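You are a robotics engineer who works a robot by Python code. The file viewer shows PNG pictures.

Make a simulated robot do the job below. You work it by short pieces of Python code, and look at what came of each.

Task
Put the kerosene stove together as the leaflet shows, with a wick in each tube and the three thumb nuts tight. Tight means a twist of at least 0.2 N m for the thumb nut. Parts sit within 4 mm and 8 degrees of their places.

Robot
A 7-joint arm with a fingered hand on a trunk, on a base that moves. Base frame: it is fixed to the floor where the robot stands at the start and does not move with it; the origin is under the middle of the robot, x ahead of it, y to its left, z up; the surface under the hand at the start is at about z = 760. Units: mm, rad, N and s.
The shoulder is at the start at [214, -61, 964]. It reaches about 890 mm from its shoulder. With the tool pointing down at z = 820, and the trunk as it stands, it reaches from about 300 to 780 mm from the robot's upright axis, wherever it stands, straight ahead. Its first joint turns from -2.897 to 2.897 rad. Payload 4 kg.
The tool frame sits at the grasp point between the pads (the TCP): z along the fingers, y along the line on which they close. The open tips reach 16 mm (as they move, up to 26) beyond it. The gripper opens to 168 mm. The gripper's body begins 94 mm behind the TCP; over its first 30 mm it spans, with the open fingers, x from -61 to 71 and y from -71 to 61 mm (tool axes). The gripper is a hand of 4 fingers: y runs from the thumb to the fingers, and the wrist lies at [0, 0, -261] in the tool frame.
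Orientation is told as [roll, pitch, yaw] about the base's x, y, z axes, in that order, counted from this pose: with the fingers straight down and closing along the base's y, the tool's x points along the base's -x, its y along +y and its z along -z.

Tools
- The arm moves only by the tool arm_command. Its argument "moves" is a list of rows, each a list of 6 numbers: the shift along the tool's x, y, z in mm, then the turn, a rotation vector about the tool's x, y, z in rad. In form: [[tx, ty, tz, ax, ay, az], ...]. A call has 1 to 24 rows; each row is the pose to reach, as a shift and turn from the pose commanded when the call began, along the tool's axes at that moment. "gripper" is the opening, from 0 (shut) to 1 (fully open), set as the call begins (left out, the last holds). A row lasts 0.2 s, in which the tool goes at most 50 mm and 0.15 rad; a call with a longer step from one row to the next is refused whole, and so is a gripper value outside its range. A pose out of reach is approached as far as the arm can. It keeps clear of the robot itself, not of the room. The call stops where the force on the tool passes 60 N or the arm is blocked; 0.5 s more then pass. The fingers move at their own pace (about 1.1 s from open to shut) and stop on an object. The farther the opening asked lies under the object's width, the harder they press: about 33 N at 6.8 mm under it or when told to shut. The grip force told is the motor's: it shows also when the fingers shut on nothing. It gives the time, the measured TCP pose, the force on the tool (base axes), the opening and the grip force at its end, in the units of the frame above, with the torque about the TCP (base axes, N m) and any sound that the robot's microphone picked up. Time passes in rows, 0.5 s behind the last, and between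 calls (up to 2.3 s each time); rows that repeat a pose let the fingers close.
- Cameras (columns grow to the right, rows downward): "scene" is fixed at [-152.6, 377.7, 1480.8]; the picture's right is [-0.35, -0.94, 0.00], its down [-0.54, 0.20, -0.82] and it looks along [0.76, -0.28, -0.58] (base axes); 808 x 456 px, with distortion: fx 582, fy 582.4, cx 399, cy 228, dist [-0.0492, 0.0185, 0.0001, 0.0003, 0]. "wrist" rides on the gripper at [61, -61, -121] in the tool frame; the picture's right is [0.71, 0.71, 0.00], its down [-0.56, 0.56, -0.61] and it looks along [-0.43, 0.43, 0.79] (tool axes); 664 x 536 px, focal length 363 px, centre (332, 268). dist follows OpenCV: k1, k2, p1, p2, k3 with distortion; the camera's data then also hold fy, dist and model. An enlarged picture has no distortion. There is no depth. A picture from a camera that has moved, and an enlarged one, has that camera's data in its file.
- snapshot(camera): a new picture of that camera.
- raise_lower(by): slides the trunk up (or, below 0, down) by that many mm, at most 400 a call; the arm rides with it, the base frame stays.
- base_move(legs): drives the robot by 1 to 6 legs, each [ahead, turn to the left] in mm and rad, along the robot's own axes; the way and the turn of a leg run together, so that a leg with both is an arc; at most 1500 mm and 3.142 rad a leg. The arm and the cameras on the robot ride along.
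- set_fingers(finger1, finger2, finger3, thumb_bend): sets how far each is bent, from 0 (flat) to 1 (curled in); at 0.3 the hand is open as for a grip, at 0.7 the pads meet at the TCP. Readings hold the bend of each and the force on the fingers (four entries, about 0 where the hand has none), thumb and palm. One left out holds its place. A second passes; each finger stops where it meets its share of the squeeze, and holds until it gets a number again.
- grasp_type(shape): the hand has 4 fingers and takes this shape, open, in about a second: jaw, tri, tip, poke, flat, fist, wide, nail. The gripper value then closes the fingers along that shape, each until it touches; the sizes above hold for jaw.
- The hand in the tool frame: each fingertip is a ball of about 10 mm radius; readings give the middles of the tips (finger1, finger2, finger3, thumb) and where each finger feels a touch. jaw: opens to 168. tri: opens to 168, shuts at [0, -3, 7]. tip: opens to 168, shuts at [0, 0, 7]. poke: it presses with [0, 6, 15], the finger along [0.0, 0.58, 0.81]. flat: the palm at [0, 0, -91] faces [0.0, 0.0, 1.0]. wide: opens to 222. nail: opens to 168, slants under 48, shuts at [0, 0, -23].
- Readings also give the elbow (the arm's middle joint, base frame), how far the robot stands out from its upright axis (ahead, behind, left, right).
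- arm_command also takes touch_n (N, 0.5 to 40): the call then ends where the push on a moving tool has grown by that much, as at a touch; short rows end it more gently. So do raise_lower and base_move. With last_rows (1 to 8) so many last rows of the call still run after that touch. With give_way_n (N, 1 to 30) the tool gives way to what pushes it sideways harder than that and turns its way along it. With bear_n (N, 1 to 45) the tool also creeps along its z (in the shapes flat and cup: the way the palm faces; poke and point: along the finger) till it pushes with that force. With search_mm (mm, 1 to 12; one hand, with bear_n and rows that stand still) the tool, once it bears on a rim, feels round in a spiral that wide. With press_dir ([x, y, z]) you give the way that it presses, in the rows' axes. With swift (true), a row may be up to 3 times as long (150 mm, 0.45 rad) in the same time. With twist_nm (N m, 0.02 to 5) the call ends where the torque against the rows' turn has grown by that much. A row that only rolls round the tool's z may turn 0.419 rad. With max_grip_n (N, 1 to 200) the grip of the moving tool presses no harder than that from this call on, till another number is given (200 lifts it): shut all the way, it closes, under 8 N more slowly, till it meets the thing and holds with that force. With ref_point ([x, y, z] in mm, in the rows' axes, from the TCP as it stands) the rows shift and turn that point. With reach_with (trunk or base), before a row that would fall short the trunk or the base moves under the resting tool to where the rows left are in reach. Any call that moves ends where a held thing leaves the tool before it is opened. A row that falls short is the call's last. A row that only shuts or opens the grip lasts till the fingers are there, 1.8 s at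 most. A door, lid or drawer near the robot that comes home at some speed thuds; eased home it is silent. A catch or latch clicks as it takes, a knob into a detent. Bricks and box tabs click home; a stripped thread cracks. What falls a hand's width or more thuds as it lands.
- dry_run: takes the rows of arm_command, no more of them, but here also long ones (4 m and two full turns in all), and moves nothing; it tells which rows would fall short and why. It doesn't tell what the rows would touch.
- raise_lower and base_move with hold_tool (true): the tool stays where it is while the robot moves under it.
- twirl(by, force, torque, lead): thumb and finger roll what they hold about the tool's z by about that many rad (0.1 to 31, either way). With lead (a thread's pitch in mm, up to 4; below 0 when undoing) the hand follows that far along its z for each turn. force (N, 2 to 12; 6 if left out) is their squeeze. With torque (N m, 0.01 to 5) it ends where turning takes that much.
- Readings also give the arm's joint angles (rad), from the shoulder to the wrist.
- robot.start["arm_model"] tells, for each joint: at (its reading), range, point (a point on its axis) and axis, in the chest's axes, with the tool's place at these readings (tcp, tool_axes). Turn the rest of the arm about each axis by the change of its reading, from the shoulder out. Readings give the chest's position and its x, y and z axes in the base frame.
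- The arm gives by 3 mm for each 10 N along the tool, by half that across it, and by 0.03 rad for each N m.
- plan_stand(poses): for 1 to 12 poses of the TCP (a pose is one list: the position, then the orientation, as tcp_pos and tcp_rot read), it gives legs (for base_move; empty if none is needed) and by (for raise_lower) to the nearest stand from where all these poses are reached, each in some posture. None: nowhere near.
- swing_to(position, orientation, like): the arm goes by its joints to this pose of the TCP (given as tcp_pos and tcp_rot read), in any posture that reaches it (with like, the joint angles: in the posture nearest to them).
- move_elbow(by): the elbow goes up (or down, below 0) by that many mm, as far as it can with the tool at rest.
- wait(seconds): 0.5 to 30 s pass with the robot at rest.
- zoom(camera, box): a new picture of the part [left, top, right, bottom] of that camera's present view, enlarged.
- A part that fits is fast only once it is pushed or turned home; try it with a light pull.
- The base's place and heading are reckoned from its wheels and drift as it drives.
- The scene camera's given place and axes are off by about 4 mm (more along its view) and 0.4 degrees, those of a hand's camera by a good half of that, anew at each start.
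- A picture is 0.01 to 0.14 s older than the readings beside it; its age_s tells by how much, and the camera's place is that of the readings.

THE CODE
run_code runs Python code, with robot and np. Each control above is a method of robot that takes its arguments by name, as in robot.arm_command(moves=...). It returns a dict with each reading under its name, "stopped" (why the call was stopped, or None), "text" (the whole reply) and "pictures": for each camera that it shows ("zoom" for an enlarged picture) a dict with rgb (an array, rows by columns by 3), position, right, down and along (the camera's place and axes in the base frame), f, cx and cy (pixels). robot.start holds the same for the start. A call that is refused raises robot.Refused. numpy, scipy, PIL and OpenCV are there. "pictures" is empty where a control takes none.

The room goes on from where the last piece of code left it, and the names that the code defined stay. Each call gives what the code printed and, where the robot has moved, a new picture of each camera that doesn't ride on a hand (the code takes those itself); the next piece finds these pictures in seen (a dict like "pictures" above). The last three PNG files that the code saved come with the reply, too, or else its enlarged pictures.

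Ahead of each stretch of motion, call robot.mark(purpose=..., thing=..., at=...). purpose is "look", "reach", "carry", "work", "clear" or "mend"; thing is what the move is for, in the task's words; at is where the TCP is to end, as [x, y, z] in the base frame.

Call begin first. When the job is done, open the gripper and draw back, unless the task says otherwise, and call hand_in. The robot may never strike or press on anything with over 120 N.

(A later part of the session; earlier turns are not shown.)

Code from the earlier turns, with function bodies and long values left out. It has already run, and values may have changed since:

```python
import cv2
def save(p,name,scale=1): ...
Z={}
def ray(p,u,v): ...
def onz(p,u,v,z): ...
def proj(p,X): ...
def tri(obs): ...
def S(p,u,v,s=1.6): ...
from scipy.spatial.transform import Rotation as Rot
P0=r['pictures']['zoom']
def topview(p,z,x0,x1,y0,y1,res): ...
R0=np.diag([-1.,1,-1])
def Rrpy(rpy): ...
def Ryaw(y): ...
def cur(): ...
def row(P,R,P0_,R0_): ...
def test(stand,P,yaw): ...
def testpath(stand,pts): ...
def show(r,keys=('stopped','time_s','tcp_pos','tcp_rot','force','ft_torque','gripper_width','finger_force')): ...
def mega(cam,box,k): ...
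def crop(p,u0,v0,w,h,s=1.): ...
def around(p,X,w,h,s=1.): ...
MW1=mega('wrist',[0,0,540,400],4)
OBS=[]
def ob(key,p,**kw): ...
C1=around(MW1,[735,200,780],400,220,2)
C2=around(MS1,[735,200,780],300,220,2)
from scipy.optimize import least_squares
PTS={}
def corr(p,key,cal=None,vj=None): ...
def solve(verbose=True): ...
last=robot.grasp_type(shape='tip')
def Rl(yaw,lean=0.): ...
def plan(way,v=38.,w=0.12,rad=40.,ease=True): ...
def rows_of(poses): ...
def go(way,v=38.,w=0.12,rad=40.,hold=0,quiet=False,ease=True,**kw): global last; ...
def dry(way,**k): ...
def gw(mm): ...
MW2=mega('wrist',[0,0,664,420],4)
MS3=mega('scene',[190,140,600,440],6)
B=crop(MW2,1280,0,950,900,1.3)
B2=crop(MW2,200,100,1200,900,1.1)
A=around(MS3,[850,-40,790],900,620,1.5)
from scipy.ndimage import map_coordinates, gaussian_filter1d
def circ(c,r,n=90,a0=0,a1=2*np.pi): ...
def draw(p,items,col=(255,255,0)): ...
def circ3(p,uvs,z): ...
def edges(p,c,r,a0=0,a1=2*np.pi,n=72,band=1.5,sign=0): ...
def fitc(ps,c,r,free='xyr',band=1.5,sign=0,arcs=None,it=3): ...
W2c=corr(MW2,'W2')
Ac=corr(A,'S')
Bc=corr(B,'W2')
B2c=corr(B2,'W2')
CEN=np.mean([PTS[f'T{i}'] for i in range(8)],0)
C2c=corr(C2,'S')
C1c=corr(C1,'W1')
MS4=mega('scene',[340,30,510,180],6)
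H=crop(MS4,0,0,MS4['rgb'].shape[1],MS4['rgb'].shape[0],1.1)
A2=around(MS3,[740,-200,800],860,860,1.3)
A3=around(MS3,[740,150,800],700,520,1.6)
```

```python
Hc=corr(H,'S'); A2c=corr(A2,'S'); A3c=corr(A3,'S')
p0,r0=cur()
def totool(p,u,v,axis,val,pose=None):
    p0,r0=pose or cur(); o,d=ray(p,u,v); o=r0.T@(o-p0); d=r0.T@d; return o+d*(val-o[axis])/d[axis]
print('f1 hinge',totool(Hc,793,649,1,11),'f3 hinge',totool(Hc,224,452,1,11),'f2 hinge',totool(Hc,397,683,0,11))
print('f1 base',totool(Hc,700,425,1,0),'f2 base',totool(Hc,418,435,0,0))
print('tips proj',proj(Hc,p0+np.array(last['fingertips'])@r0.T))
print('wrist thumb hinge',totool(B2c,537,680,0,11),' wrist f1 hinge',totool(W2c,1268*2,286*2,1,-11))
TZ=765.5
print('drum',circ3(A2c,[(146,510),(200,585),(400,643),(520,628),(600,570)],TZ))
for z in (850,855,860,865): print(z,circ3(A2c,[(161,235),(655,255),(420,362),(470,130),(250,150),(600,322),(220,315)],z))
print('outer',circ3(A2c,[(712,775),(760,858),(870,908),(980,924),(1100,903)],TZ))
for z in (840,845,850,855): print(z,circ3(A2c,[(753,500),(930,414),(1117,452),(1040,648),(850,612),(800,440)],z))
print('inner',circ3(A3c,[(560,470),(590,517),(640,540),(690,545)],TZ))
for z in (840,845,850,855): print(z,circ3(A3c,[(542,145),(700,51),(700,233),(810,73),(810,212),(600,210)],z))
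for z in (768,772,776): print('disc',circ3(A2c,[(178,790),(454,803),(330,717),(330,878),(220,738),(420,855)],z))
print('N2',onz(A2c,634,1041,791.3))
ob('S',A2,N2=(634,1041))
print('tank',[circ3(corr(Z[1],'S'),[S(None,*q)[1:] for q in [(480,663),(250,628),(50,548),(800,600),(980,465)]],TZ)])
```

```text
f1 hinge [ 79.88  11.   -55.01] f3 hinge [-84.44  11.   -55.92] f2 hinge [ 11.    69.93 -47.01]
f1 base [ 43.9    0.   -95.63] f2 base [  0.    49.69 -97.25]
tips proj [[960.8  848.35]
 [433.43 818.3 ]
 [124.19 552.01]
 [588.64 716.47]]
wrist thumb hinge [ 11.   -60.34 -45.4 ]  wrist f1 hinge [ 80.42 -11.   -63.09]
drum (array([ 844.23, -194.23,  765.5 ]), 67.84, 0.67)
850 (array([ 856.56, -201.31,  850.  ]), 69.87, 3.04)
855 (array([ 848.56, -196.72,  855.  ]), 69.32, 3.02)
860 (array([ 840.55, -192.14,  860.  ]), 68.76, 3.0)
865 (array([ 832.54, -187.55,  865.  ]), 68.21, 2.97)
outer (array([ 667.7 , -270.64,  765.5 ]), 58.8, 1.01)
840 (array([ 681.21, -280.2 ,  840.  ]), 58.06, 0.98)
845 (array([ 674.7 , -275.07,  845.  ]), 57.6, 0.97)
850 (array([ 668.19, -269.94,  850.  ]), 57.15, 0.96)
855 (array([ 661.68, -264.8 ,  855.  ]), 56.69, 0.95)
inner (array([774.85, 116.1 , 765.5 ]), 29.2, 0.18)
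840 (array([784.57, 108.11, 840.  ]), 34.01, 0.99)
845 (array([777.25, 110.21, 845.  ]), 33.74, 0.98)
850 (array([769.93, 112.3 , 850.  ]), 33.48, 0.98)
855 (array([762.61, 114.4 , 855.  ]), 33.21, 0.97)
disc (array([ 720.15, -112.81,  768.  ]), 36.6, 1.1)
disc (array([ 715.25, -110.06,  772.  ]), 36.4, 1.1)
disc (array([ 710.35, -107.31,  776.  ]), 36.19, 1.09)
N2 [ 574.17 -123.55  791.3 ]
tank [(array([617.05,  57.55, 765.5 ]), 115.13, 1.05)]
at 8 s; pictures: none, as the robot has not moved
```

```python
from scipy.spatial import cKDTree
def cyl(c,r,z0,z1,top=False,st=2.5):
    out=[circ([c[0],c[1],z],r,max(8,int(2*np.pi*r/st))) for z in np.linspace(z0,z1,max(2,int((z1-z0)/st)+1))]
    if top: out+=[circ([c[0],c[1],z1],q,max(3,int(2*np.pi*q/st))) for q in np.arange(0 if top is True else top,r,st)]
    return np.concatenate(out)
def seg(a,b,r):
    a,b=np.array(a,float),np.array(b,float); d=(b-a)/np.linalg.norm(b-a); e=np.cross(d,[0,0,1.]); e/=np.linalg.norm(e); f=np.cross(d,e)
    return np.array([a+(b-a)*t+r*(np.cos(w)*e+np.sin(w)*f) for t in np.linspace(0,1,40) for w in np.arange(8)*np.pi/4])
ENV={}
def stove_env():
    ENV['tank']=cyl(CEN,113,TZ,822,True,4); ENV['plate']=cyl(CEN,73,860,863,True); ENV['boss']=cyl(CEN,29,862,CEN[2]+3,True); ENV['rib']=cyl(CEN,64,862,CEN[2],58)
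    ENV['tubes']=np.concatenate([cyl(PTS[f'T{i}'],7.3,850,CEN[2],5) for i in range(8)])
    for i in range(3): c=PTS[f'P{i}']; ENV[f'post{i}']=np.concatenate([cyl(c,5,820,924),cyl(c,9,923,928.5,True),cyl(c,3,928,947)])
    ENV['shaft']=seg([CEN[0],CEN[1],PTS['shaft'][2]],PTS['shaft'],4.5)
stove_env()
ENV['drum']=cyl([844,-194],68.5,TZ,858); ENV['outer']=cyl([668,-270],57,TZ,850); ENV['inner']=cyl([772,112],33.5,TZ,849)
ENV['disc']=np.concatenate([cyl([713,-109],36.5,770,775,True),cyl([713,-109],6,775,790,True)])
ENV['ring']=np.concatenate([cyl([1014,-39],124,TZ,779),cyl([1014,-39],73,TZ,776),cyl([1014,-39],124,TZ,768,73,4)])
ENV['knob']=cyl([820,0],18,TZ,796,True); ENV['cap']=cyl([807,-86],15,TZ,787,True)
for i in range(3): ENV[f'N{i}']=cyl(PTS.get(f'N{i}',[574,-123.5]),12.6,TZ,791.5,True)
for i in range(8): ENV[f'K{i}']=cyl(PTS[f'K{i}'],4,805,879.5,True)
def boxpts(c,ang,a,b,z):
    u=np.array([np.cos(ang),np.sin(ang)]); v=np.array([-u[1],u[0]])
    return np.array([[*(np.array(c[:2])+u*i+v*j),z] for i in np.arange(-a,a+1,4) for j in np.arange(-b,b+1,4)])
ENV['block']=boxpts(np.mean([PTS[f'K{i}'] for i in range(8)],0),0.43,42,85,810)
ENV['support']=cyl([637,358],85,TZ,800)
Lf=[onz(corr(P0,'S'),*proj(P0,q),TZ) for q in ([710,475,760],[905,65,760])]; print('leaflet foot',Lf)
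un=np.array([np.cos(.43),np.sin(.43),0])
ENV['leaflet']=np.array([Lf[0]+(Lf[1]-Lf[0])*t+h*np.array([0,0,1])+un*h*0.3 for t in np.linspace(0,1,80) for h in np.arange(0,300,5)])
def finger(rad,z):
    b=np.array([46.,-97]); t=np.array([rad,z]); d=np.linalg.norm(t-b); l1,l2=54.,59.5
    a=min((l1*l1-l2*l2+d*d)/(2*d),l1); h=np.sqrt(max(l1*l1-a*a,0)); e=(t-b)/d; k=b+e*a+np.array([e[1],-e[0]])*h
    return [(b+(k-b)*s,11.5) for s in np.linspace(0,1,8)]+[(k,13.)]+[(k+(t-k)*s,11.) for s in np.linspace(0,1,10)]
def hand(width,idle=(123.5,-13),four=False):
    out=[]; pin=(width/2+10,7)
    for nm,d,f in [('f1',(1,0),pin if four else idle),('f3',(-1,0),pin if four else idle),('f2',(0,1),pin),('th',(0,-1),pin)]:
        out+=[(nm,[d[0]*q[0],d[1]*q[0],q[1]],r) for q,r in finger(*f)]
    out+=[('palm',[42*np.cos(a),42*np.sin(a),-112],22) for a in np.arange(12)*np.pi/6]+[('palm',[0,0,-125],34),('cam',[66,-66,-130],22)]
    return out
TREES={}
def clear(P,R,hd,skip=(),n=3):
    X=np.array(P)+np.array([h[1] for h in hd])@R.T; rr=np.array([h[2] for h in hd]); out=[]
    for k,v in ENV.items():
        if k in skip: continue
        if k not in TREES or TREES[k][0] is not v: TREES[k]=(v,cKDTree(v))
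        d=TREES[k][1].query(X,distance_upper_bound=80)[0]-rr; i=np.argmin(d); out.append((round(float(min(d[i],99)),1),k,hd[i][0]))
    d=X[:,2]-rr-TZ; i=np.argmin(d)
    if 'table' not in skip: out.append((round(float(d[i]),1),'table',hd[i][0]))
    return sorted(out)[:n]
def tcp_for(ball,R): return np.array(ball,float)-7*R[:,2]
for lean in (0.1,0.14,0.17):
  for yd in range(40,80,5):
    R=Rl(np.radians(yd),lean); print('pick',lean,yd,clear(tcp_for([807,-86,782],R),R,hand(42),skip=('cap',)))
for lean in (0.1,0.14,0.17):
  for yd in range(-20,21,10):
    R=Rl(np.radians(yd),lean); print('place',lean,yd,clear(tcp_for([*PTS['neck'][:2],842],R),R,hand(38),skip=('cap',),n=4))
```

```text
leaflet foot [array([714.44, 476.73, 765.5 ]), array([915.47,  67.68, 765.5 ])]
pick 0.1 40 [(-9.4, 'drum', 'th'), (5.5, 'table', 'f2'), (14.4, 'disc', 'f1')]
pick 0.1 45 [(-9.1, 'drum', 'th'), (5.5, 'table', 'f2'), (21.5, 'disc', 'f1')]
pick 0.1 50 [(-10.5, 'drum', 'th'), (5.5, 'table', 'f2'), (26.6, 'ring', 'f3')]
pick 0.1 55 [(-11.4, 'drum', 'th'), (5.5, 'table', 'f2'), (31.2, 'ring', 'f3')]
pick 0.1 60 [(-6.9, 'drum', 'th'), (5.5, 'table', 'f2'), (26.0, 'knob', 'f3')]
pick 0.1 65 [(-2.1, 'drum', 'f1'), (5.5, 'table', 'f2'), (21.1, 'knob', 'f3')]
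pick 0.1 70 [(-9.8, 'drum', 'f1'), (5.5, 'table', 'f2'), (17.3, 'knob', 'f3')]
pick 0.1 75 [(-10.3, 'drum', 'f1'), (5.5, 'table', 'f2'), (14.5, 'knob', 'f3')]
pick 0.14 40 [(-9.2, 'drum', 'th'), (5.5, 'table', 'f2'), (12.0, 'disc', 'f1')]
pick 0.14 45 [(-9.7, 'drum', 'th'), (5.5, 'table', 'f2'), (19.7, 'disc', 'f1')]
pick 0.14 50 [(-9.3, 'drum', 'th'), (5.5, 'table', 'f2'), (27.3, 'disc', 'f1')]
pick 0.14 55 [(-11.6, 'drum', 'th'), (5.5, 'table', 'f2'), (32.2, 'disc', 'f2')]
pick 0.14 60 [(-8.8, 'drum', 'th'), (5.5, 'table', 'f2'), (28.1, 'knob', 'f3')]
pick 0.14 65 [(-4.1, 'drum', 'th'), (5.5, 'table', 'f2'), (23.5, 'knob', 'f3')]
pick 0.14 70 [(-9.5, 'drum', 'f1'), (5.5, 'table', 'f2'), (19.7, 'knob', 'f3')]
pick 0.14 75 [(-10.3, 'drum', 'f1'), (5.5, 'table', 'f2'), (17.3, 'knob', 'f3')]
pick 0.17 40 [(-9.9, 'drum', 'th'), (4.3, 'table', 'f1'), (10.7, 'disc', 'f1')]
pick 0.17 45 [(-10.4, 'drum', 'th'), (4.3, 'table', 'f1'), (18.3, 'disc', 'f1')]
pick 0.17 50 [(-9.7, 'drum', 'th'), (4.3, 'table', 'f1'), (26.2, 'disc', 'f1')]
pick 0.17 55 [(-11.1, 'drum', 'th'), (4.3, 'table', 'f1'), (32.0, 'disc', 'f2')]
pick 0.17 60 [(-10.2, 'drum', 'th'), (4.3, 'table', 'f1'), (29.5, 'disc', 'f2')]
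pick 0.17 65 [(-5.9, 'drum', 'th'), (4.3, 'table', 'f1'), (25.3, 'knob', 'f3')]
pick 0.17 70 [(-9.5, 'drum', 'f1'), (4.3, 'table', 'f1'), (21.9, 'knob', 'f3')]
pick 0.17 75 [(-9.8, 'drum', 'f1'), (4.3, 'table', 'f1'), (19.7, 'knob', 'f3')]
place 0.1 -20 [(-11.7, 'post1', 'f2'), (-2.4, 'tubes', 'f3'), (0.3, 'plate', 'f3'), (2.9, 'boss', 'f3')]
place 0.1 -10 [(-11.1, 'post1', 'f2'), (-5.6, 'boss', 'f3'), (-1.8, 'tubes', 'f3'), (0.2, 'plate', 'f3')]
place 0.1 0 [(-7.1, 'boss', 'f3'), (-2.0, 'post1', 'f2'), (-1.1, 'tubes', 'f3'), (-0.9, 'shaft', 'th')]
place 0.1 10 [(-4.3, 'tubes', 'f3'), (-2.9, 'shaft', 'th'), (-2.0, 'boss', 'f3'), (-0.6, 'post1', 'palm')]
place 0.1 20 [(-3.8, 'shaft', 'th'), (-1.2, 'tubes', 'f3'), (-0.8, 'rib', 'f3'), (0.2, 'plate', 'f3')]
place 0.14 -20 [(-11.8, 'post1', 'f2'), (2.0, 'tubes', 'f3'), (5.1, 'plate', 'f3'), (5.2, 'boss', 'f3')]
place 0.14 -10 [(-8.9, 'post1', 'f2'), (-2.0, 'boss', 'f3'), (1.9, 'shaft', 'th'), (2.6, 'tubes', 'f3')]
place 0.14 0 [(-2.5, 'boss', 'f3'), (-0.8, 'shaft', 'th'), (-0.3, 'post1', 'f2'), (3.4, 'tubes', 'f3')]
place 0.14 10 [(-2.8, 'shaft', 'th'), (0.1, 'boss', 'f3'), (0.6, 'tubes', 'f3'), (2.0, 'post1', 'palm')]
place 0.14 20 [(-3.7, 'shaft', 'th'), (2.7, 'tubes', 'f3'), (2.9, 'plate', 'th'), (3.4, 'rib', 'f3')]
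place 0.17 -20 [(-12.1, 'post1', 'f2'), (5.4, 'shaft', 'th'), (5.5, 'tubes', 'f3'), (6.4, 'plate', 'f2')]
place 0.17 -10 [(-7.9, 'post1', 'f2'), (1.2, 'boss', 'f3'), (2.0, 'shaft', 'th'), (6.0, 'tubes', 'f3')]
place 0.17 0 [(-0.8, 'shaft', 'th'), (0.6, 'post1', 'f2'), (1.1, 'boss', 'f3'), (7.0, 'tubes', 'f3')]
place 0.17 10 [(-2.8, 'shaft', 'th'), (2.5, 'boss', 'f3'), (4.2, 'post1', 'palm'), (4.3, 'tubes', 'f3')]
place 0.17 20 [(-3.7, 'shaft', 'th'), (3.4, 'plate', 'th'), (6.0, 'tubes', 'f3'), (6.8, 'rib', 'f3')]
at 8 s; pictures: none, as the robot has not moved
```

```python
last=robot.set_fingers(finger1=1.0); print(last['text'])
r=robot.snapshot(camera='wrist'); save(r['pictures']['wrist'],'w.png',1.3)
r=robot.zoom(camera='scene',box=[340,30,510,180]); save(r['pictures']['zoom'],'a.png',1.5)
```

```text
time_s: 9.0
tcp_pos: [650.7, 50.7, 1051.2]
tcp_rot: [-0.001, -0.048, 0.597]
force: [0.3, 0.3, -0.1]
mean force: [-0.03, -0.06, -0.29]
ft_torque: [-0.01, 0.01, 0.02]
gripper_width: 53.6
finger_force: 0.0
shape: fingers
bend: [0.45, 0.59, 0.04, 0.59]
finger forces: [0.0, 0.0, 0.0, 0.0, 0.0, 0.1]
fingertips: [[59.3, 0.3, 14.4], [0.0, 32.9, 6.5], [-124.4, 1.1, -13.3], [-0.4, -33.5, 7.0]]
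joint angles: [1.119, -1.513, 0.468, 1.054, -0.897, 1.571, -0.735]
elbow: [447.4, -137.1, 1261.2]
trunk travel left (down, up): [-528.0, 62.0]
robot x, y, heading: [171.2, -85.5, 0.14]
stands out: [625.0, 263.0, 267.0, 267.0]
chest position: [165.5, -84.2, 1045.3]
chest axes: [[0.99, 0.1409, 0.0], [-0.1409, 0.99, 0.0], [0.0, 0.0, 1.0]]
at 9 s; pictures: scene, w.png, a.png
```

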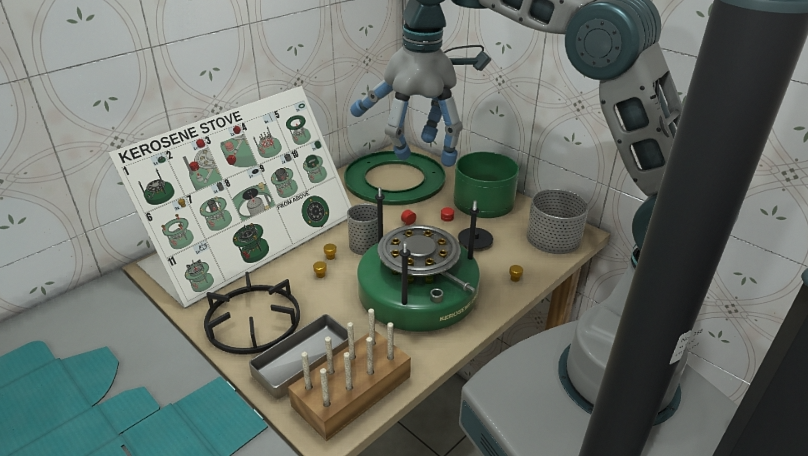

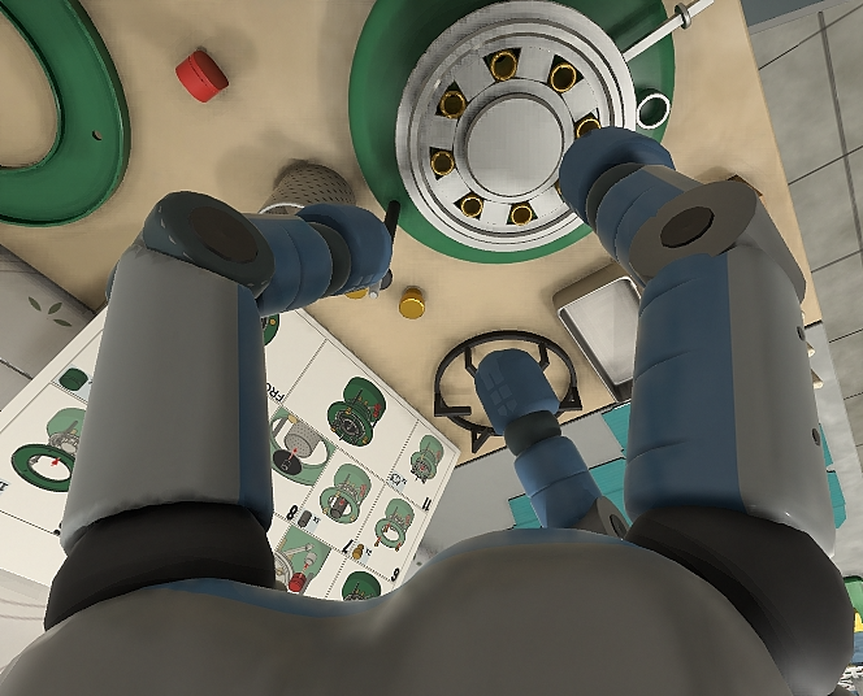

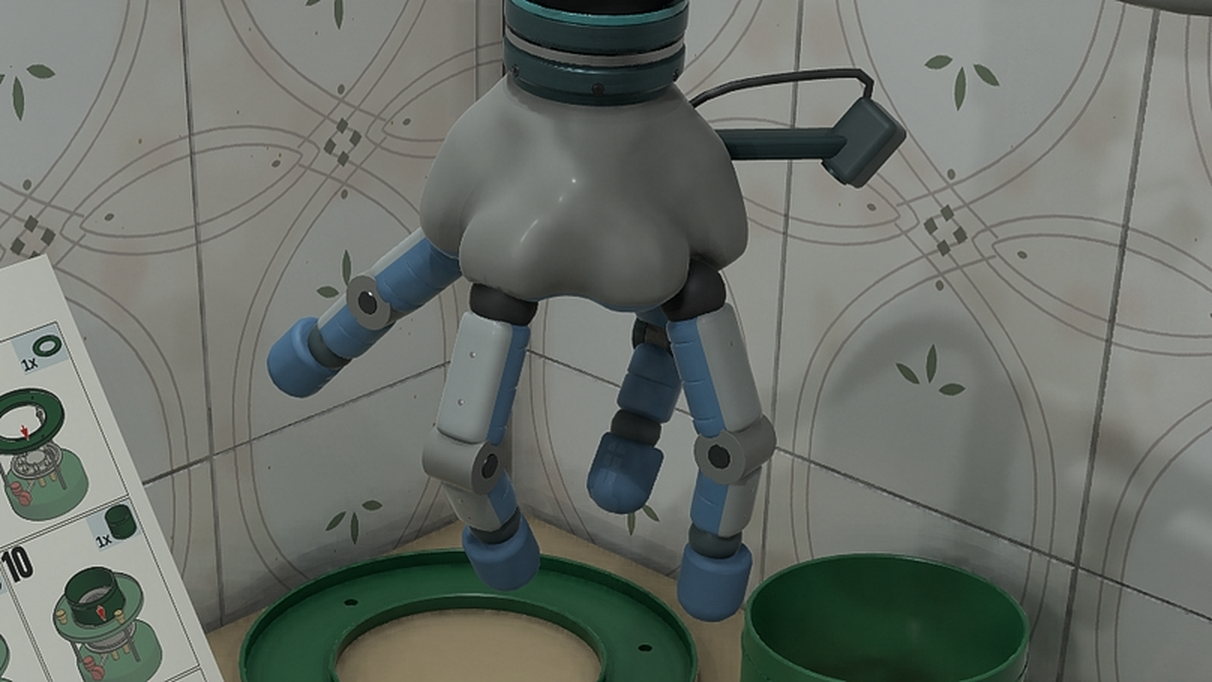

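```python
last=robot.wait(seconds=0.5); print(last['bend'],last['fingertips'],last['time_s'],last['finger forces'])
r=robot.snapshot(camera='wrist'); save(r['pictures']['wrist'],'w.png',1.3)
r=robot.zoom(camera='scene',box=[340,30,510,180]); save(r['pictures']['zoom'],'a.png',1.5)
```

```text
[0.6, 0.59, 0.04, 0.59] [[28.9, 0.0, 9.9], [0.0, 32.9, 6.5], [-124.4, 1.1, -13.3], [-0.4, -33.5, 7.0]] 9.5 [0.0, 0.0, 0.0, 0.0, 0.0, 0.0]
at 10 s; pictures: scene, w.png, a.png
```

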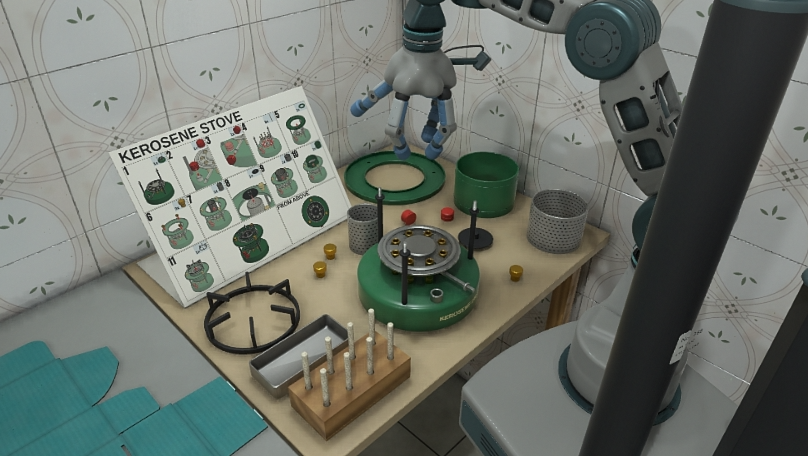

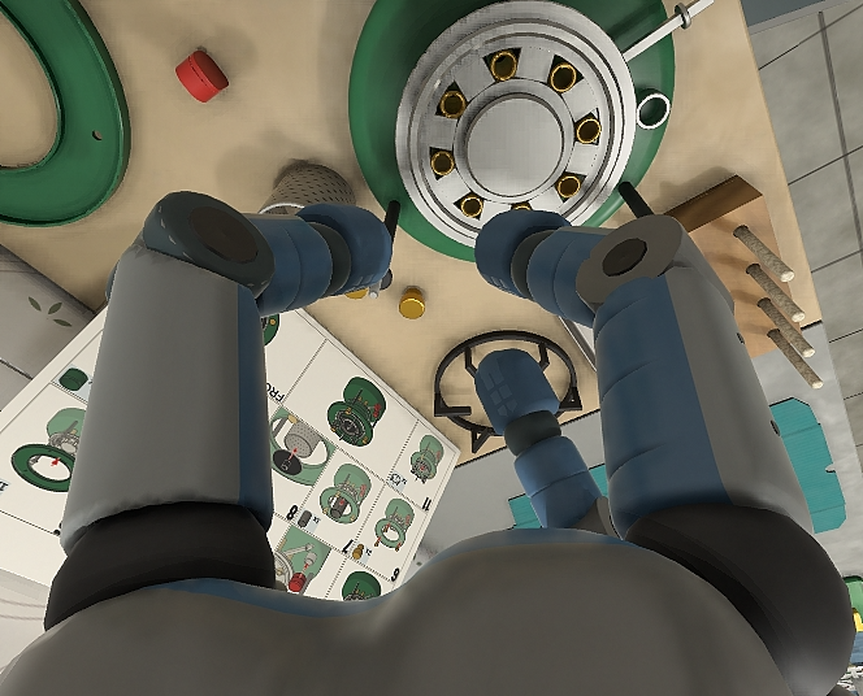

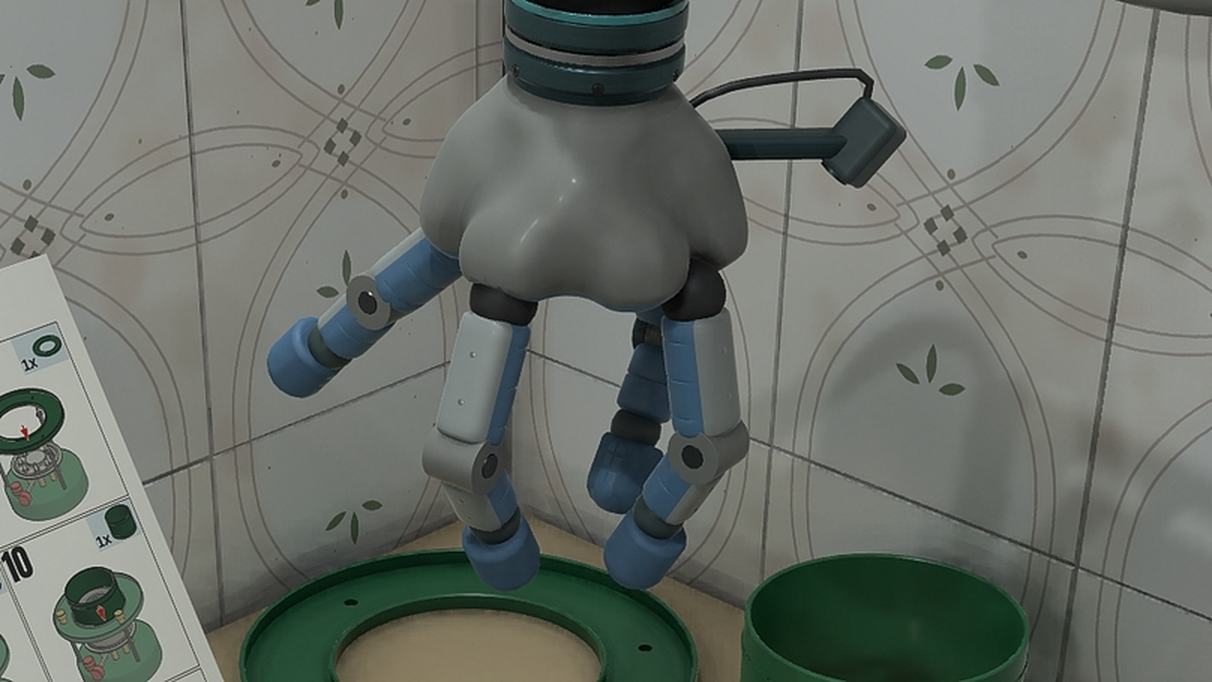

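```python
last=robot.wait(seconds=1.5); print(last['bend'],last['fingertips'],last['time_s'],last['finger forces'])
r=robot.snapshot(camera='wrist'); save(r['pictures']['wrist'],'w.png',1.3)
r=robot.zoom(camera='scene',box=[340,30,510,180]); save(r['pictures']['zoom'],'a.png',1.5)
```

```text
[0.92, 0.59, 0.04, 0.59] [[-24.7, -0.9, -33.2], [0.0, 32.9, 6.5], [-124.4, 1.1, -13.3], [-0.4, -33.5, 7.0]] 11.0 [0.1, 0.0, 0.0, 0.0, 0.1, 0.0]
at 11 s; pictures: scene, w.png, a.png
```

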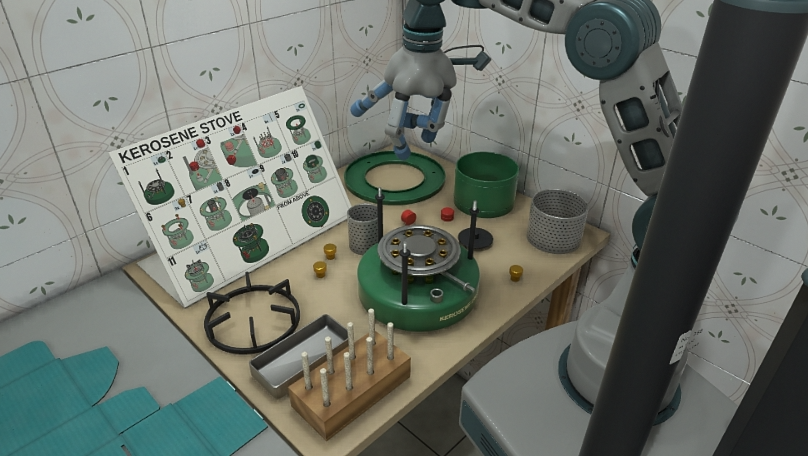

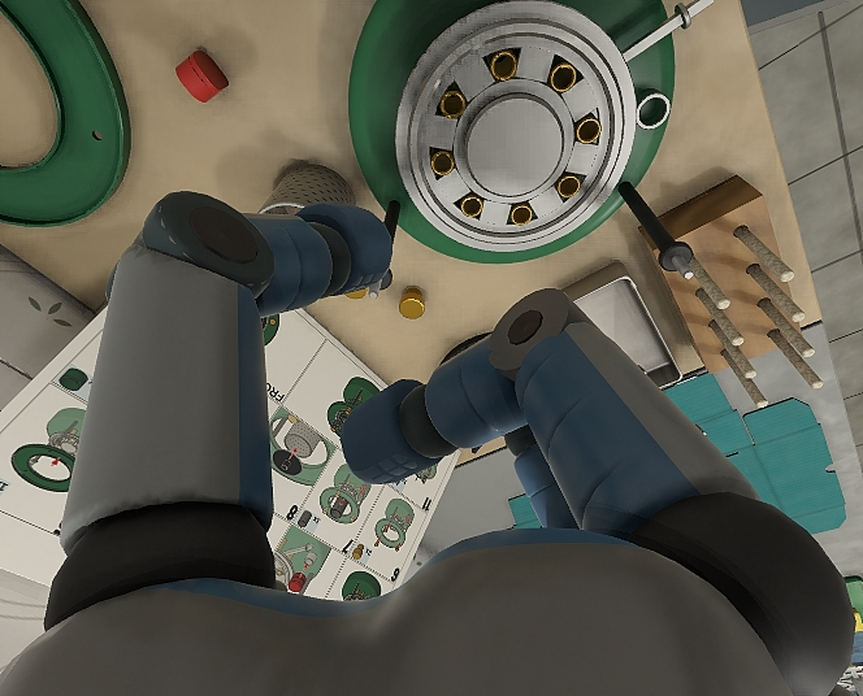

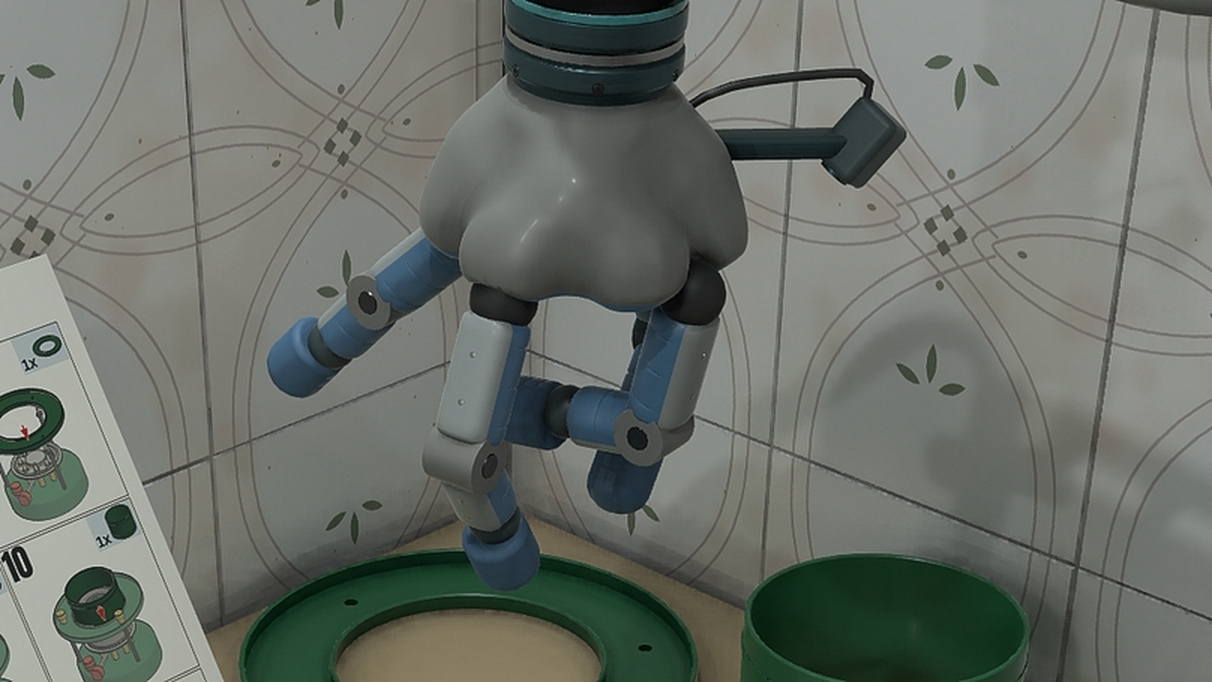

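```python
def hand(width,idle=(123.5,-13),four=False,tuck=False,tz=7):
    out=[]; pin=(width/2+10,tz)
    for nm,d,f in [('f1',(1,0),pin if four else ((-28,-40) if tuck else idle)),('f3',(-1,0),pin if four else idle),('f2',(0,1),pin),('th',(0,-1),pin)]:
        out+=[(nm,[d[0]*q[0],d[1]*q[0],q[1]],r) for q,r in finger(*f)]
    out+=[('palm',[42*np.cos(a),42*np.sin(a),-112],22) for a in np.arange(12)*np.pi/6]+[('palm',[0,0,-125],34),('cam',[66,-66,-130],22)]
    out+=[('wrist',[0,0,z],40) for z in (-160,-190,-220,-261)]
    return out
for lean in (0.25,0.35,0.45):
  best=[]
  for yd in range(-130,80,10):
    R=Rl(np.radians(yd),lean); best.append((yd,clear(tcp_for([807,-86,782],R),R,hand(42,tuck=True),skip=('cap','table'),n=1)[0]))
  print('pick',lean,[b for b in best if b[1][0]>4])
for lean in (0.25,0.35,0.45):
  for yd in range(-20,21,10):
    R=Rl(np.radians(yd),lean); print('place',lean,yd,clear(tcp_for([*PTS['neck'][:2],845],R),R,hand(37,tuck=True),skip=('cap',),n=4))
for lean in (0.3,0.45):
    R=Rl(0,lean); dry([([520,60,1000],R),(tcp_for([*PTS['neck'][:2],845],R),R)])
    R=Rl(0.44,lean); dry([([520,60,1000],R),(tcp_for([475,0,845],R),R)])
```

```text
pick 0.25 [(-120, (6.4, 'drum', 'f3')), (-70, (4.6, 'drum', 'f3')), (-20, (7.8, 'drum', 'th'))]
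pick 0.35 [(-120, (6.7, 'drum', 'f3')), (-20, (9.7, 'drum', 'f3'))]
pick 0.45 [(-130, (8.0, 'drum', 'f2')), (-120, (7.3, 'drum', 'f3')), (-80, (4.9, 'drum', 'f3')), (-70, (4.9, 'drum', 'f3')), (-60, (4.9, 'drum', 'f3')), (-20, (10.3, 'drum', 'f3')), (-10, (5.9, 'drum', 'th'))]
place 0.25 -20 [(-10.8, 'post1', 'f2'), (6.4, 'plate', 'f2'), (6.6, 'shaft', 'th'), (12.0, 'tank', 'th')]
place 0.25 -10 [(-5.0, 'post1', 'f2'), (3.5, 'shaft', 'th'), (11.8, 'plate', 'f2'), (12.0, 'tank', 'th')]
place 0.25 0 [(0.9, 'shaft', 'th'), (3.2, 'post1', 'f2'), (12.1, 'tank', 'th'), (13.4, 'boss', 'f3')]
place 0.25 10 [(-0.9, 'shaft', 'th'), (9.6, 'plate', 'th'), (10.7, 'post1', 'f2'), (12.0, 'tank', 'f2')]
place 0.25 20 [(-1.9, 'shaft', 'th'), (3.7, 'plate', 'th'), (12.0, 'tank', 'th'), (13.0, 'rib', 'th')]
place 0.35 -20 [(-9.3, 'post1', 'f2'), (6.6, 'shaft', 'th'), (7.6, 'plate', 'f2'), (12.0, 'tank', 'th')]
place 0.35 -10 [(-2.1, 'post1', 'f2'), (3.5, 'shaft', 'th'), (12.0, 'tank', 'th'), (12.4, 'plate', 'f2')]
place 0.35 0 [(1.0, 'shaft', 'th'), (5.7, 'post1', 'f2'), (12.1, 'tank', 'th'), (15.1, 'plate', 'th')]
place 0.35 10 [(-0.8, 'shaft', 'th'), (10.2, 'plate', 'th'), (12.0, 'post1', 'f2'), (12.0, 'tank', 'f2')]
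place 0.35 20 [(-2.0, 'shaft', 'th'), (4.9, 'plate', 'th'), (12.0, 'tank', 'th'), (14.1, 'rib', 'th')]
place 0.45 -20 [(-7.9, 'post1', 'f2'), (6.6, 'shaft', 'th'), (8.1, 'plate', 'f2'), (12.0, 'tank', 'th')]
place 0.45 -10 [(0.2, 'post1', 'f2'), (3.5, 'shaft', 'th'), (12.0, 'tank', 'th'), (12.9, 'plate', 'f2')]
place 0.45 0 [(1.0, 'shaft', 'th'), (7.2, 'post1', 'f2'), (12.1, 'tank', 'th'), (15.1, 'plate', 'th')]
place 0.45 10 [(-0.9, 'shaft', 'th'), (10.7, 'plate', 'th'), (12.0, 'tank', 'f2'), (12.9, 'post1', 'f2')]
place 0.45 20 [(-2.1, 'shaft', 'th'), (6.0, 'plate', 'th'), (12.0, 'tank', 'th'), (14.8, 'rib', 'th')]
would fall short: row 5, 6, 7, 8, 9, 10, 11 (row 5: joint 2, 5 at its end (1 is at the shoulder); short by 20.0 mm and 0.087 rad; another posture of the arm reaches the last pose; with reach_with the robot looks for a place from which the rows are in reach)
would fall short: row 4, 5, 6, 7, 8, 9, 10 (row 4: joint 2, 5 at its end (1 is at the shoulder); short by 31.0 mm and 0.07 rad; another posture of the arm reaches the last pose; with reach_with the robot looks for a place from which the rows are in reach)
would fall short: row 5, 6, 7, 8, 9, 10, 11, 12 (row 5: joint 2, 5 at its end (1 is at the shoulder); short by 22.0 mm and 0.105 rad; another posture of the arm reaches the last pose; with reach_with the robot looks for a place from which the rows are in reach)
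would fall short: row 3, 4, 5, 6, 7, 8, 9, 10 (row 3: joint 2, 5 at its end (1 is at the shoulder); short by 14.0 mm and 0.035 rad; the last pose is in reach with the trunk moved by -200.0 mm; with reach_with the robot looks for a place from which the rows are in reach)
at 11 s; pictures: scene
```

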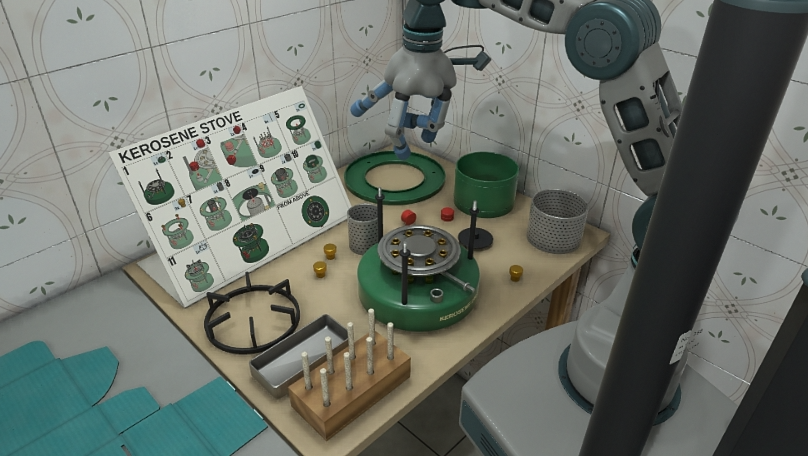

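```python
def dry2(way,dz=0):
    p0,r0=cur(); rows=[row(np.array(P,float)-[0,0,dz],R,p0,r0) for P,R in way]
    r=robot.dry_run(moves=rows); return r['text'].split('fingertips')[0].strip()
NK=PTS['neck']
for lean in (0.3,0.42):
  Rp=Rl(np.radians(-20),lean); Rn=Rl(np.radians(-3),lean); Rk=Rl(0.44,lean)
  way=[([790,-70,920],Rp),(tcp_for([807,-86,782],Rp),Rp),([790,-70,920],Rp),([700,0,990],Rp),([560,50,990],Rn),([510,65,930],Rn),(tcp_for([*NK[:2],845],Rn),Rn),([500,60,930],Rn),([560,30,990],Rn),([800,0,990],Rk),([810,0,790],Rk),([800,0,990],Rk),([560,30,990],Rk),([470,0,920],Rk),([465,-5,848],Rk),([490,5,848],Rk)]
  for dz in (0,50): print(lean,dz,dry2(way,dz))
print(robot.dry_run(moves=[[0,0,10,0,0,0]]).keys())
```

```text
0.3 0 would fall short: row 1, 2, 3, 5, 6, 7, 8, 9, 10, 13, 14, 15, 16 (row 1: joint 4, 5 at its end (1 is at the shoulder); short by 11.0 mm and 0.052 rad; another posture of the arm reaches the last pose; with reach_with the robot looks for a place from which the rows are in reach)
0.3 50 would fall short: row 1, 2, 3, 4, 5, 6, 7, 8, 9, 10, 11 (row 1: joint 4, 5 at its end (1 is at the shoulder); short by 56.0 mm and 0.209 rad; another posture of the arm reaches the last pose; with reach_with the robot looks for a place from which the rows are in reach)
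0.42 0 would fall short: row 1, 2, 3, 4, 5, 6, 7, 8, 9, 10, 11, 12, 13, 14, 15 (row 1: joint 4, 5 at its end (1 is at the shoulder); short by 55.0 mm and 0.244 rad; another posture of the arm reaches the last pose; with reach_with the robot looks for a place from which the rows are in reach)
0.42 50 would fall short: row 1, 2, 3, 4, 5, 6, 7, 8, 9, 10, 11, 12, 13, 14, 15, 16 (row 1: joint 4, 5 at its end (1 is at the shoulder); short by 92.0 mm and 0.367 rad; the last pose is in reach with the trunk moved by -50.0 mm; with reach_with the robot looks for a place from which the rows are in reach)
dict_keys(['stopped', 'text', 'every row is in reach', 'fingertips at the last pose, as now bent (base frame)', 'pictures'])
at 11 s; pictures: scene
```

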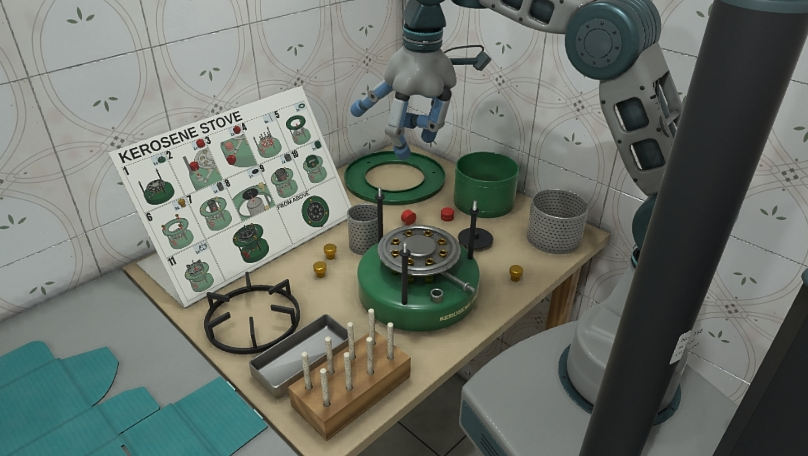

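```python
AM=robot.start['arm_model']; qa=np.array(AM['at']); AX=np.array(AM['axis']); AX/=np.linalg.norm(AX,axis=1)[:,None]; PT=np.array(AM['point']); RG=np.array(AM['range'])
def chest(dz=0): return np.array(last['chest position'])+[0,0,dz],np.array(last['chest axes']).T
def fk(q,ch):
    R=ch[1].copy(); t=ch[0].copy(); ax=[];pt=[]
    for i in range(7):
        ax.append(R@AX[i]); pt.append(R@PT[i]+t); Q=Rot.from_rotvec(AX[i]*(q[i]-qa[i])).as_matrix(); t=t+R@(PT[i]-Q@PT[i]); R=R@Q
    P=R@np.array(AM['tcp'])+t; ax=np.array(ax); pt=np.array(pt)
    return P,R@np.array(AM['tool_axes']).T,np.r_[np.cross(ax,P-pt).T,ax.T*300],pt
P,R,J,pt=fk(np.array(last['joint angles']),chest()); print(P,cur()[0],Rot.from_matrix(R.T@cur()[1]).as_rotvec())
def err(q,P,R,ch):
    p,r,J,pt=fk(q,ch); return np.r_[P-p,300*Rot.from_matrix(R@r.T).as_rotvec()],J
def ik_fixed(P,R,q1,ch,seed):
    f=lambda y: err(np.r_[q1,y],P,R,ch)[0]
    s=least_squares(f,np.clip(seed[1:],RG[1:,0]+1e-3,RG[1:,1]-1e-3),bounds=(RG[1:,0],RG[1:,1])); return np.r_[q1,s.x],np.linalg.norm(s.fun)
lean=0.38
Rp=Rl(np.radians(-20),lean); Rn=Rl(np.radians(-3),lean); Rk=Rl(0.44,lean)
for nm,P,R in [('overcap',[790,-70,900],Rp),('cap',[807,-86,787],Rp),('over',[700,0,985],Rp),('overneck',[540,60,985],Rn),('neck',[515,65,850],Rn),('shaft',[465,-5,848],Rk),('knob',[810,0,790],Rk)]:
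    print(nm)
    for q1 in (-1.2,-0.6,0,0.4,0.8,1.2):
        q,e=ik_fixed(np.array(P,float),R,q1,chest(),np.array([q1,-1.3*q1,0.6,1.2,0,1,-1]))
        if e<1: print('  ',q,'smin',np.linalg.svd(fk(q,chest())[2],compute_uv=False)[-1].round(0))
```

```text
[ 648.71   50.91 1051.3 ] [ 650.7   50.7 1051.2] [-0.  0. -0.]
overcap
   [-1.2   1.61  0.62  1.42  0.04  0.73 -1.52] smin 108.0
   [-0.6   0.93  0.29  1.93  0.07  0.55 -1.46] smin 114.0
   [ 0.    0.05  0.13  2.15  0.18  0.51 -1.25] smin 117.0
   [ 0.4  -0.57  0.18  2.09  0.27  0.55 -1.09] smin 116.0
   [ 0.8  -1.11  0.34  1.87  0.34  0.64 -1.01] smin 115.0
   [ 1.2  -1.56  0.56  1.52  0.4   0.76 -1.04] smin 109.0
cap
   [-1.2   1.63  0.9   1.34  0.02  0.52 -1.53] smin 111.0
   [-0.6   0.97  0.62  1.89  0.05  0.26 -1.47] smin 116.0
   [ 0.    0.11  0.49  2.14  0.14  0.16 -1.24] smin 116.0
   [ 0.4  -0.5   0.52  2.09  0.21  0.21 -1.06] smin 116.0
   [ 0.8  -1.04  0.63  1.88  0.27  0.33 -0.96] smin 117.0
   [ 1.2  -1.5   0.81  1.53  0.31  0.5  -0.97] smin 115.0
over
   [-1.2   1.47  0.14  1.81  0.12  0.81 -1.45] smin 107.0
   [-0.6   0.7  -0.19  2.18  0.2   0.79 -1.35] smin 110.0
   [ 0.   -0.36 -0.27  2.26  0.44  0.85 -1.09] smin 118.0
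   [ 0.4  -1.   -0.13  2.13  0.54  0.88 -0.95] smin 114.0
   [ 0.8  -1.48  0.1   1.88  0.6   0.92 -0.92] smin 105.0
   [ 1.2  -1.87  0.35  1.54  0.66  0.99 -1.01] smin 86.0
overneck
   [-1.2   1.47 -0.52  2.44 -0.04  0.84 -1.61] smin 72.0
   [ 0.   -1.5  -0.68  2.57  0.98  1.11 -0.81] smin 50.0
   [ 0.4  -1.8  -0.41  2.39  0.79  1.02 -0.69] smin 87.0
   [ 0.8  -2.07 -0.15  2.17  0.7   0.97 -0.72] smin 107.0
   [ 1.2  -2.33  0.06  1.93  0.66  0.94 -0.83] smin 99.0
neck
   [ 0.8  -2.11  0.11  2.43  0.44  0.53 -0.31] smin 120.0
shaft
knob
   [-1.2   1.66  0.92  1.31 -0.32  0.61 -2.11] smin 109.0
   [-0.6   0.99  0.63  1.87 -0.25  0.34 -2.14] smin 116.0
   [ 0.    0.14  0.5   2.11 -0.16  0.19 -1.95] smin 115.0
   [ 0.4  -0.46  0.52  2.05 -0.09  0.19 -1.77] smin 115.0
   [ 0.8  -1.01  0.64  1.83 -0.04  0.29 -1.65] smin 115.0
   [ 1.2  -1.46  0.82  1.48 -0.01  0.46 -1.6 ] smin 113.0
at 11 s; pictures: none, as the robot has not moved
```

```python
lean=0.26
for yd in range(-28,-12,2):
    R=Rl(np.radians(yd),lean); print('pick',yd,clear(tcp_for([807,-86,782],R),R,hand(42,tuck=True),skip=('cap','table'),n=2))
for yd in range(0,14,3):
    R=Rl(np.radians(yd),lean); print('place',yd,clear(tcp_for([*NK[:2],845],R),R,hand(35,tuck=True),skip=('cap',),n=4))
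Rp=Rl(np.radians(-21),lean); Rn=Rl(np.radians(5),lean)
Pt=tcp_for([807,-86,925],Rp)
qt,e=ik_fixed(Pt,Rp,0.9,chest(),np.array([.9,-1.2,0.4,1.7,0.2,.7,-1])); print(qt,e)
q0=np.array(last['joint angles'])
for s_ in np.linspace(0,1,9):
    P,R,_,_=fk(q0+(qt-q0)*s_,chest()); print(P,clear(P,R,hand(48,tuck=True),n=1))
for q1 in (0.4,0.6,0.8,1.0,1.2,1.4):
    print(*ik_fixed(tcp_for([*NK[:2],845],Rn),Rn,q1,chest(),np.array([q1,-2,0.3,2,0.3,.7,-.5])))
```

```text
pick -28 [(-1.4, 'drum', 'f3'), (15.9, 'knob', 'f2')]
pick -26 [(1.5, 'drum', 'f3'), (15.3, 'knob', 'f2')]
pick -24 [(4.2, 'drum', 'f3'), (14.9, 'knob', 'f2')]
pick -22 [(6.8, 'drum', 'f3'), (14.7, 'knob', 'f2')]
pick -20 [(8.3, 'drum', 'th'), (14.4, 'knob', 'f2')]
pick -18 [(6.1, 'drum', 'th'), (14.3, 'knob', 'f2')]
pick -16 [(4.0, 'drum', 'th'), (14.4, 'knob', 'f2')]
pick -14 [(1.9, 'drum', 'th'), (14.6, 'knob', 'f2')]
place 0 [(1.7, 'shaft', 'th'), (3.8, 'post1', 'f2'), (12.0, 'tank', 'f2'), (14.3, 'plate', 'th')]
place 3 [(1.1, 'shaft', 'th'), (6.1, 'post1', 'f2'), (12.1, 'tank', 'f2'), (12.9, 'plate', 'th')]
place 6 [(0.4, 'shaft', 'th'), (8.4, 'post1', 'f2'), (11.5, 'plate', 'th'), (12.0, 'tank', 'f2')]
place 9 [(0.0, 'shaft', 'th'), (10.1, 'plate', 'th'), (10.6, 'post1', 'f2'), (12.0, 'tank', 'f2')]
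place 12 [(-0.5, 'shaft', 'th'), (8.4, 'plate', 'th'), (12.0, 'tank', 'th'), (12.5, 'post1', 'f2')]
[ 0.9  -1.12  0.44  1.55  0.29  0.93 -1.09] 1.6255497253127535e-11
[ 648.71   50.91 1051.3 ] [(99.0, 'K0', 'f1')]
[ 663.14   56.88 1036.92] [(99.0, 'K0', 'f1')]
[ 682.17   58.13 1022.05] [(65.2, 'post0', 'f2')]
[ 704.55   53.2  1006.43] [(47.1, 'post0', 'f2')]
[728.65  41.   990.16] [(43.4, 'post0', 'f2')]
[752.63  20.89 973.67] [(63.7, 'post0', 'f2')]
[774.57  -7.26 957.72] [(99.0, 'K0', 'f1')]
[792.65 -43.   943.34] [(99.0, 'K0', 'f1')]
[805.32 -85.36 931.76] [(59.6, 'drum', 'th')]
[ 0.4  -1.58 -0.09  2.57  0.29  0.61 -0.5 ] 21.813445091627838
[ 0.6  -1.78 -0.05  2.55  0.29  0.54 -0.5 ] 4.3578985030689594e-13
[ 0.8  -1.94  0.06  2.42  0.28  0.55 -0.54] 1.636764904874091e-10
[ 1.   -2.09  0.15  2.3   0.28  0.56 -0.6 ] 4.112681077767696e-12
[ 1.2  -2.22  0.24  2.17  0.27  0.59 -0.66] 1.1562682033717916e-12
[ 1.4  -2.35  0.32  2.05  0.27  0.61 -0.73] 6.018132746132049e-09
at 11 s; pictures: none, as the robot has not moved
```

```python
def rpy(R): return [float(x) for x in Rot.from_matrix(R@R0.T).as_euler('xyz')]
def fl(x): return [float(a) for a in x]
robot.mark(purpose='reach',thing='filler cap',at=[807,-86,789])
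last=robot.swing_to(position=fl(Pt),orientation=rpy(Rp),like=fl(qt)); show(last); print(last['joint angles'],last['fingertips'],last['bend'],last['chest position'])
MW3=mega('wrist',[0,0,664,420],4); save(MW3,'w.png',0.5)
way=[(tcp_for([807,-86,782],Rp),Rp),(tcp_for([807,-86,900],Rp),Rp),([700,-10,990],Rp),([560,50,990],Rn),([510,65,950],Rn),(tcp_for([*NK[:2],845],Rn),Rn)]
print(dry2(way))
```

```text
stopped=None | time_s=13.7 | tcp_pos=[805.4, -85.0, 932.0] | tcp_rot=[0.001, -0.263, -0.365] | force=[-0.1, 1.2, 0.1] | ft_torque=[0.02, 0.01, 0.02] | gripper_width=56.9 | finger_force=0.0
[0.904, -1.134, 0.438, 1.553, 0.298, 0.932, -1.094] [[-23.3, 0.0, -53.0], [0.0, 32.9, 6.5], [-124.4, 1.1, -13.3], [-0.4, -33.5, 7.0]] [1.0, 0.59, 0.04, 0.59] [167.3, -84.3, 1043.4]
every row is in reach
at 14 s; pictures: scene, w.png
```

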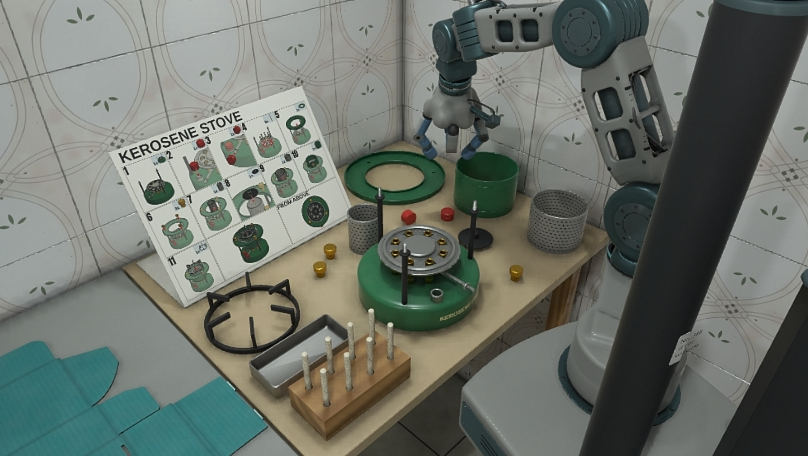

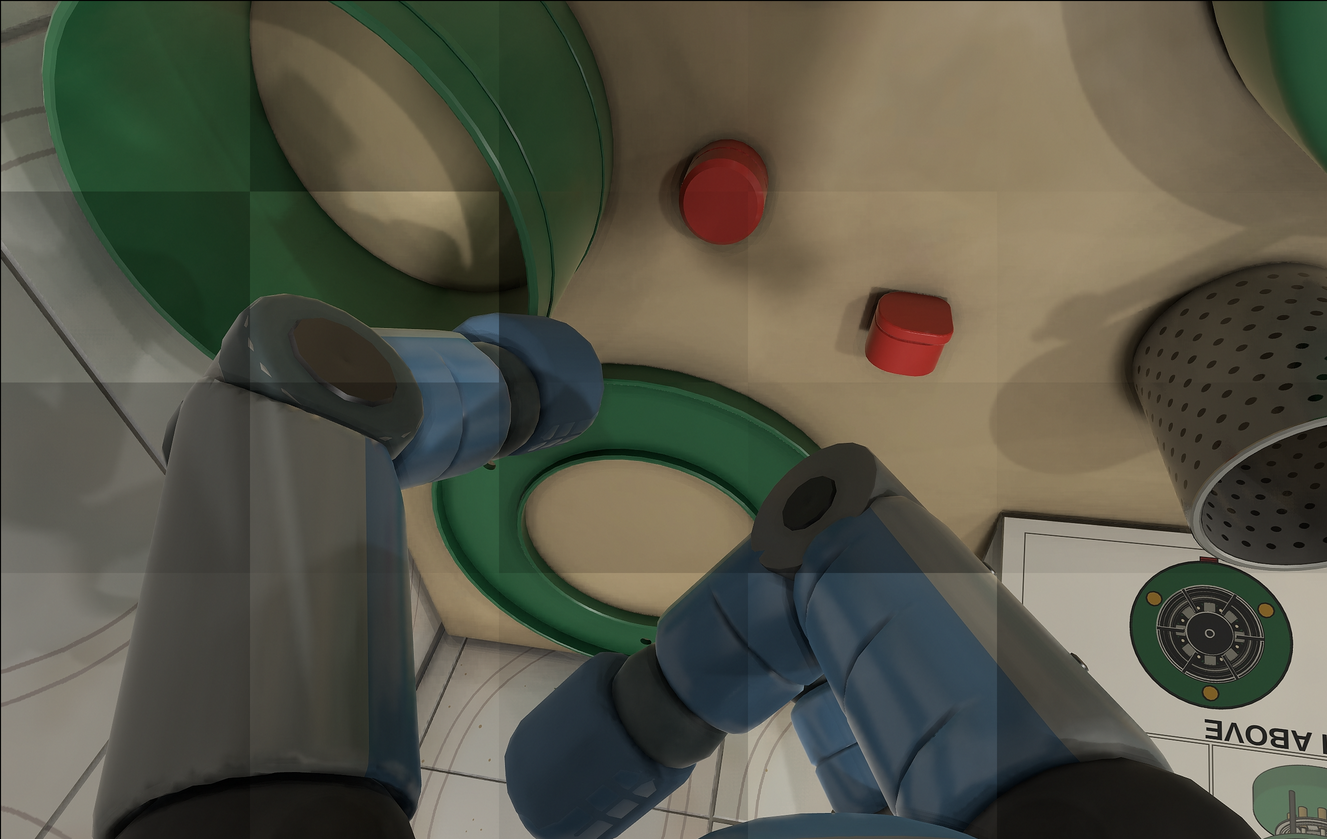

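```python
B=crop(MW3,1300,230,680,560,1.8); save(B,'a.png')
B2=crop(MW3,2200,1080,440,380,2); 
A=around(MS3,onz(MW3,1209*2,633*2,800),330,330,2.3)
im=np.zeros((760,1640,3),np.uint8); im[:760,:880]=B2['rgb']; im[:759,880:1639]=A['rgb']; save(im,'b.png')
A4=around(MS3,[815,-45,780],420,190,3.2); save(A4,'c.png')
```

```text
Traceback (most recent call last):
  File "code31", line 5, in <module>
    im=np.zeros((760,1640,3),np.uint8); im[:760,:880]=B2['rgb']; im[:759,880:1639]=A['rgb']; save(im,'b.png')
                                                                 ~~^^^^^^^^^^^^^^^
ValueError: could not broadcast input array from shape (758,758,3) into shape (759,759,3)
at 14 s; pictures: a.png
```

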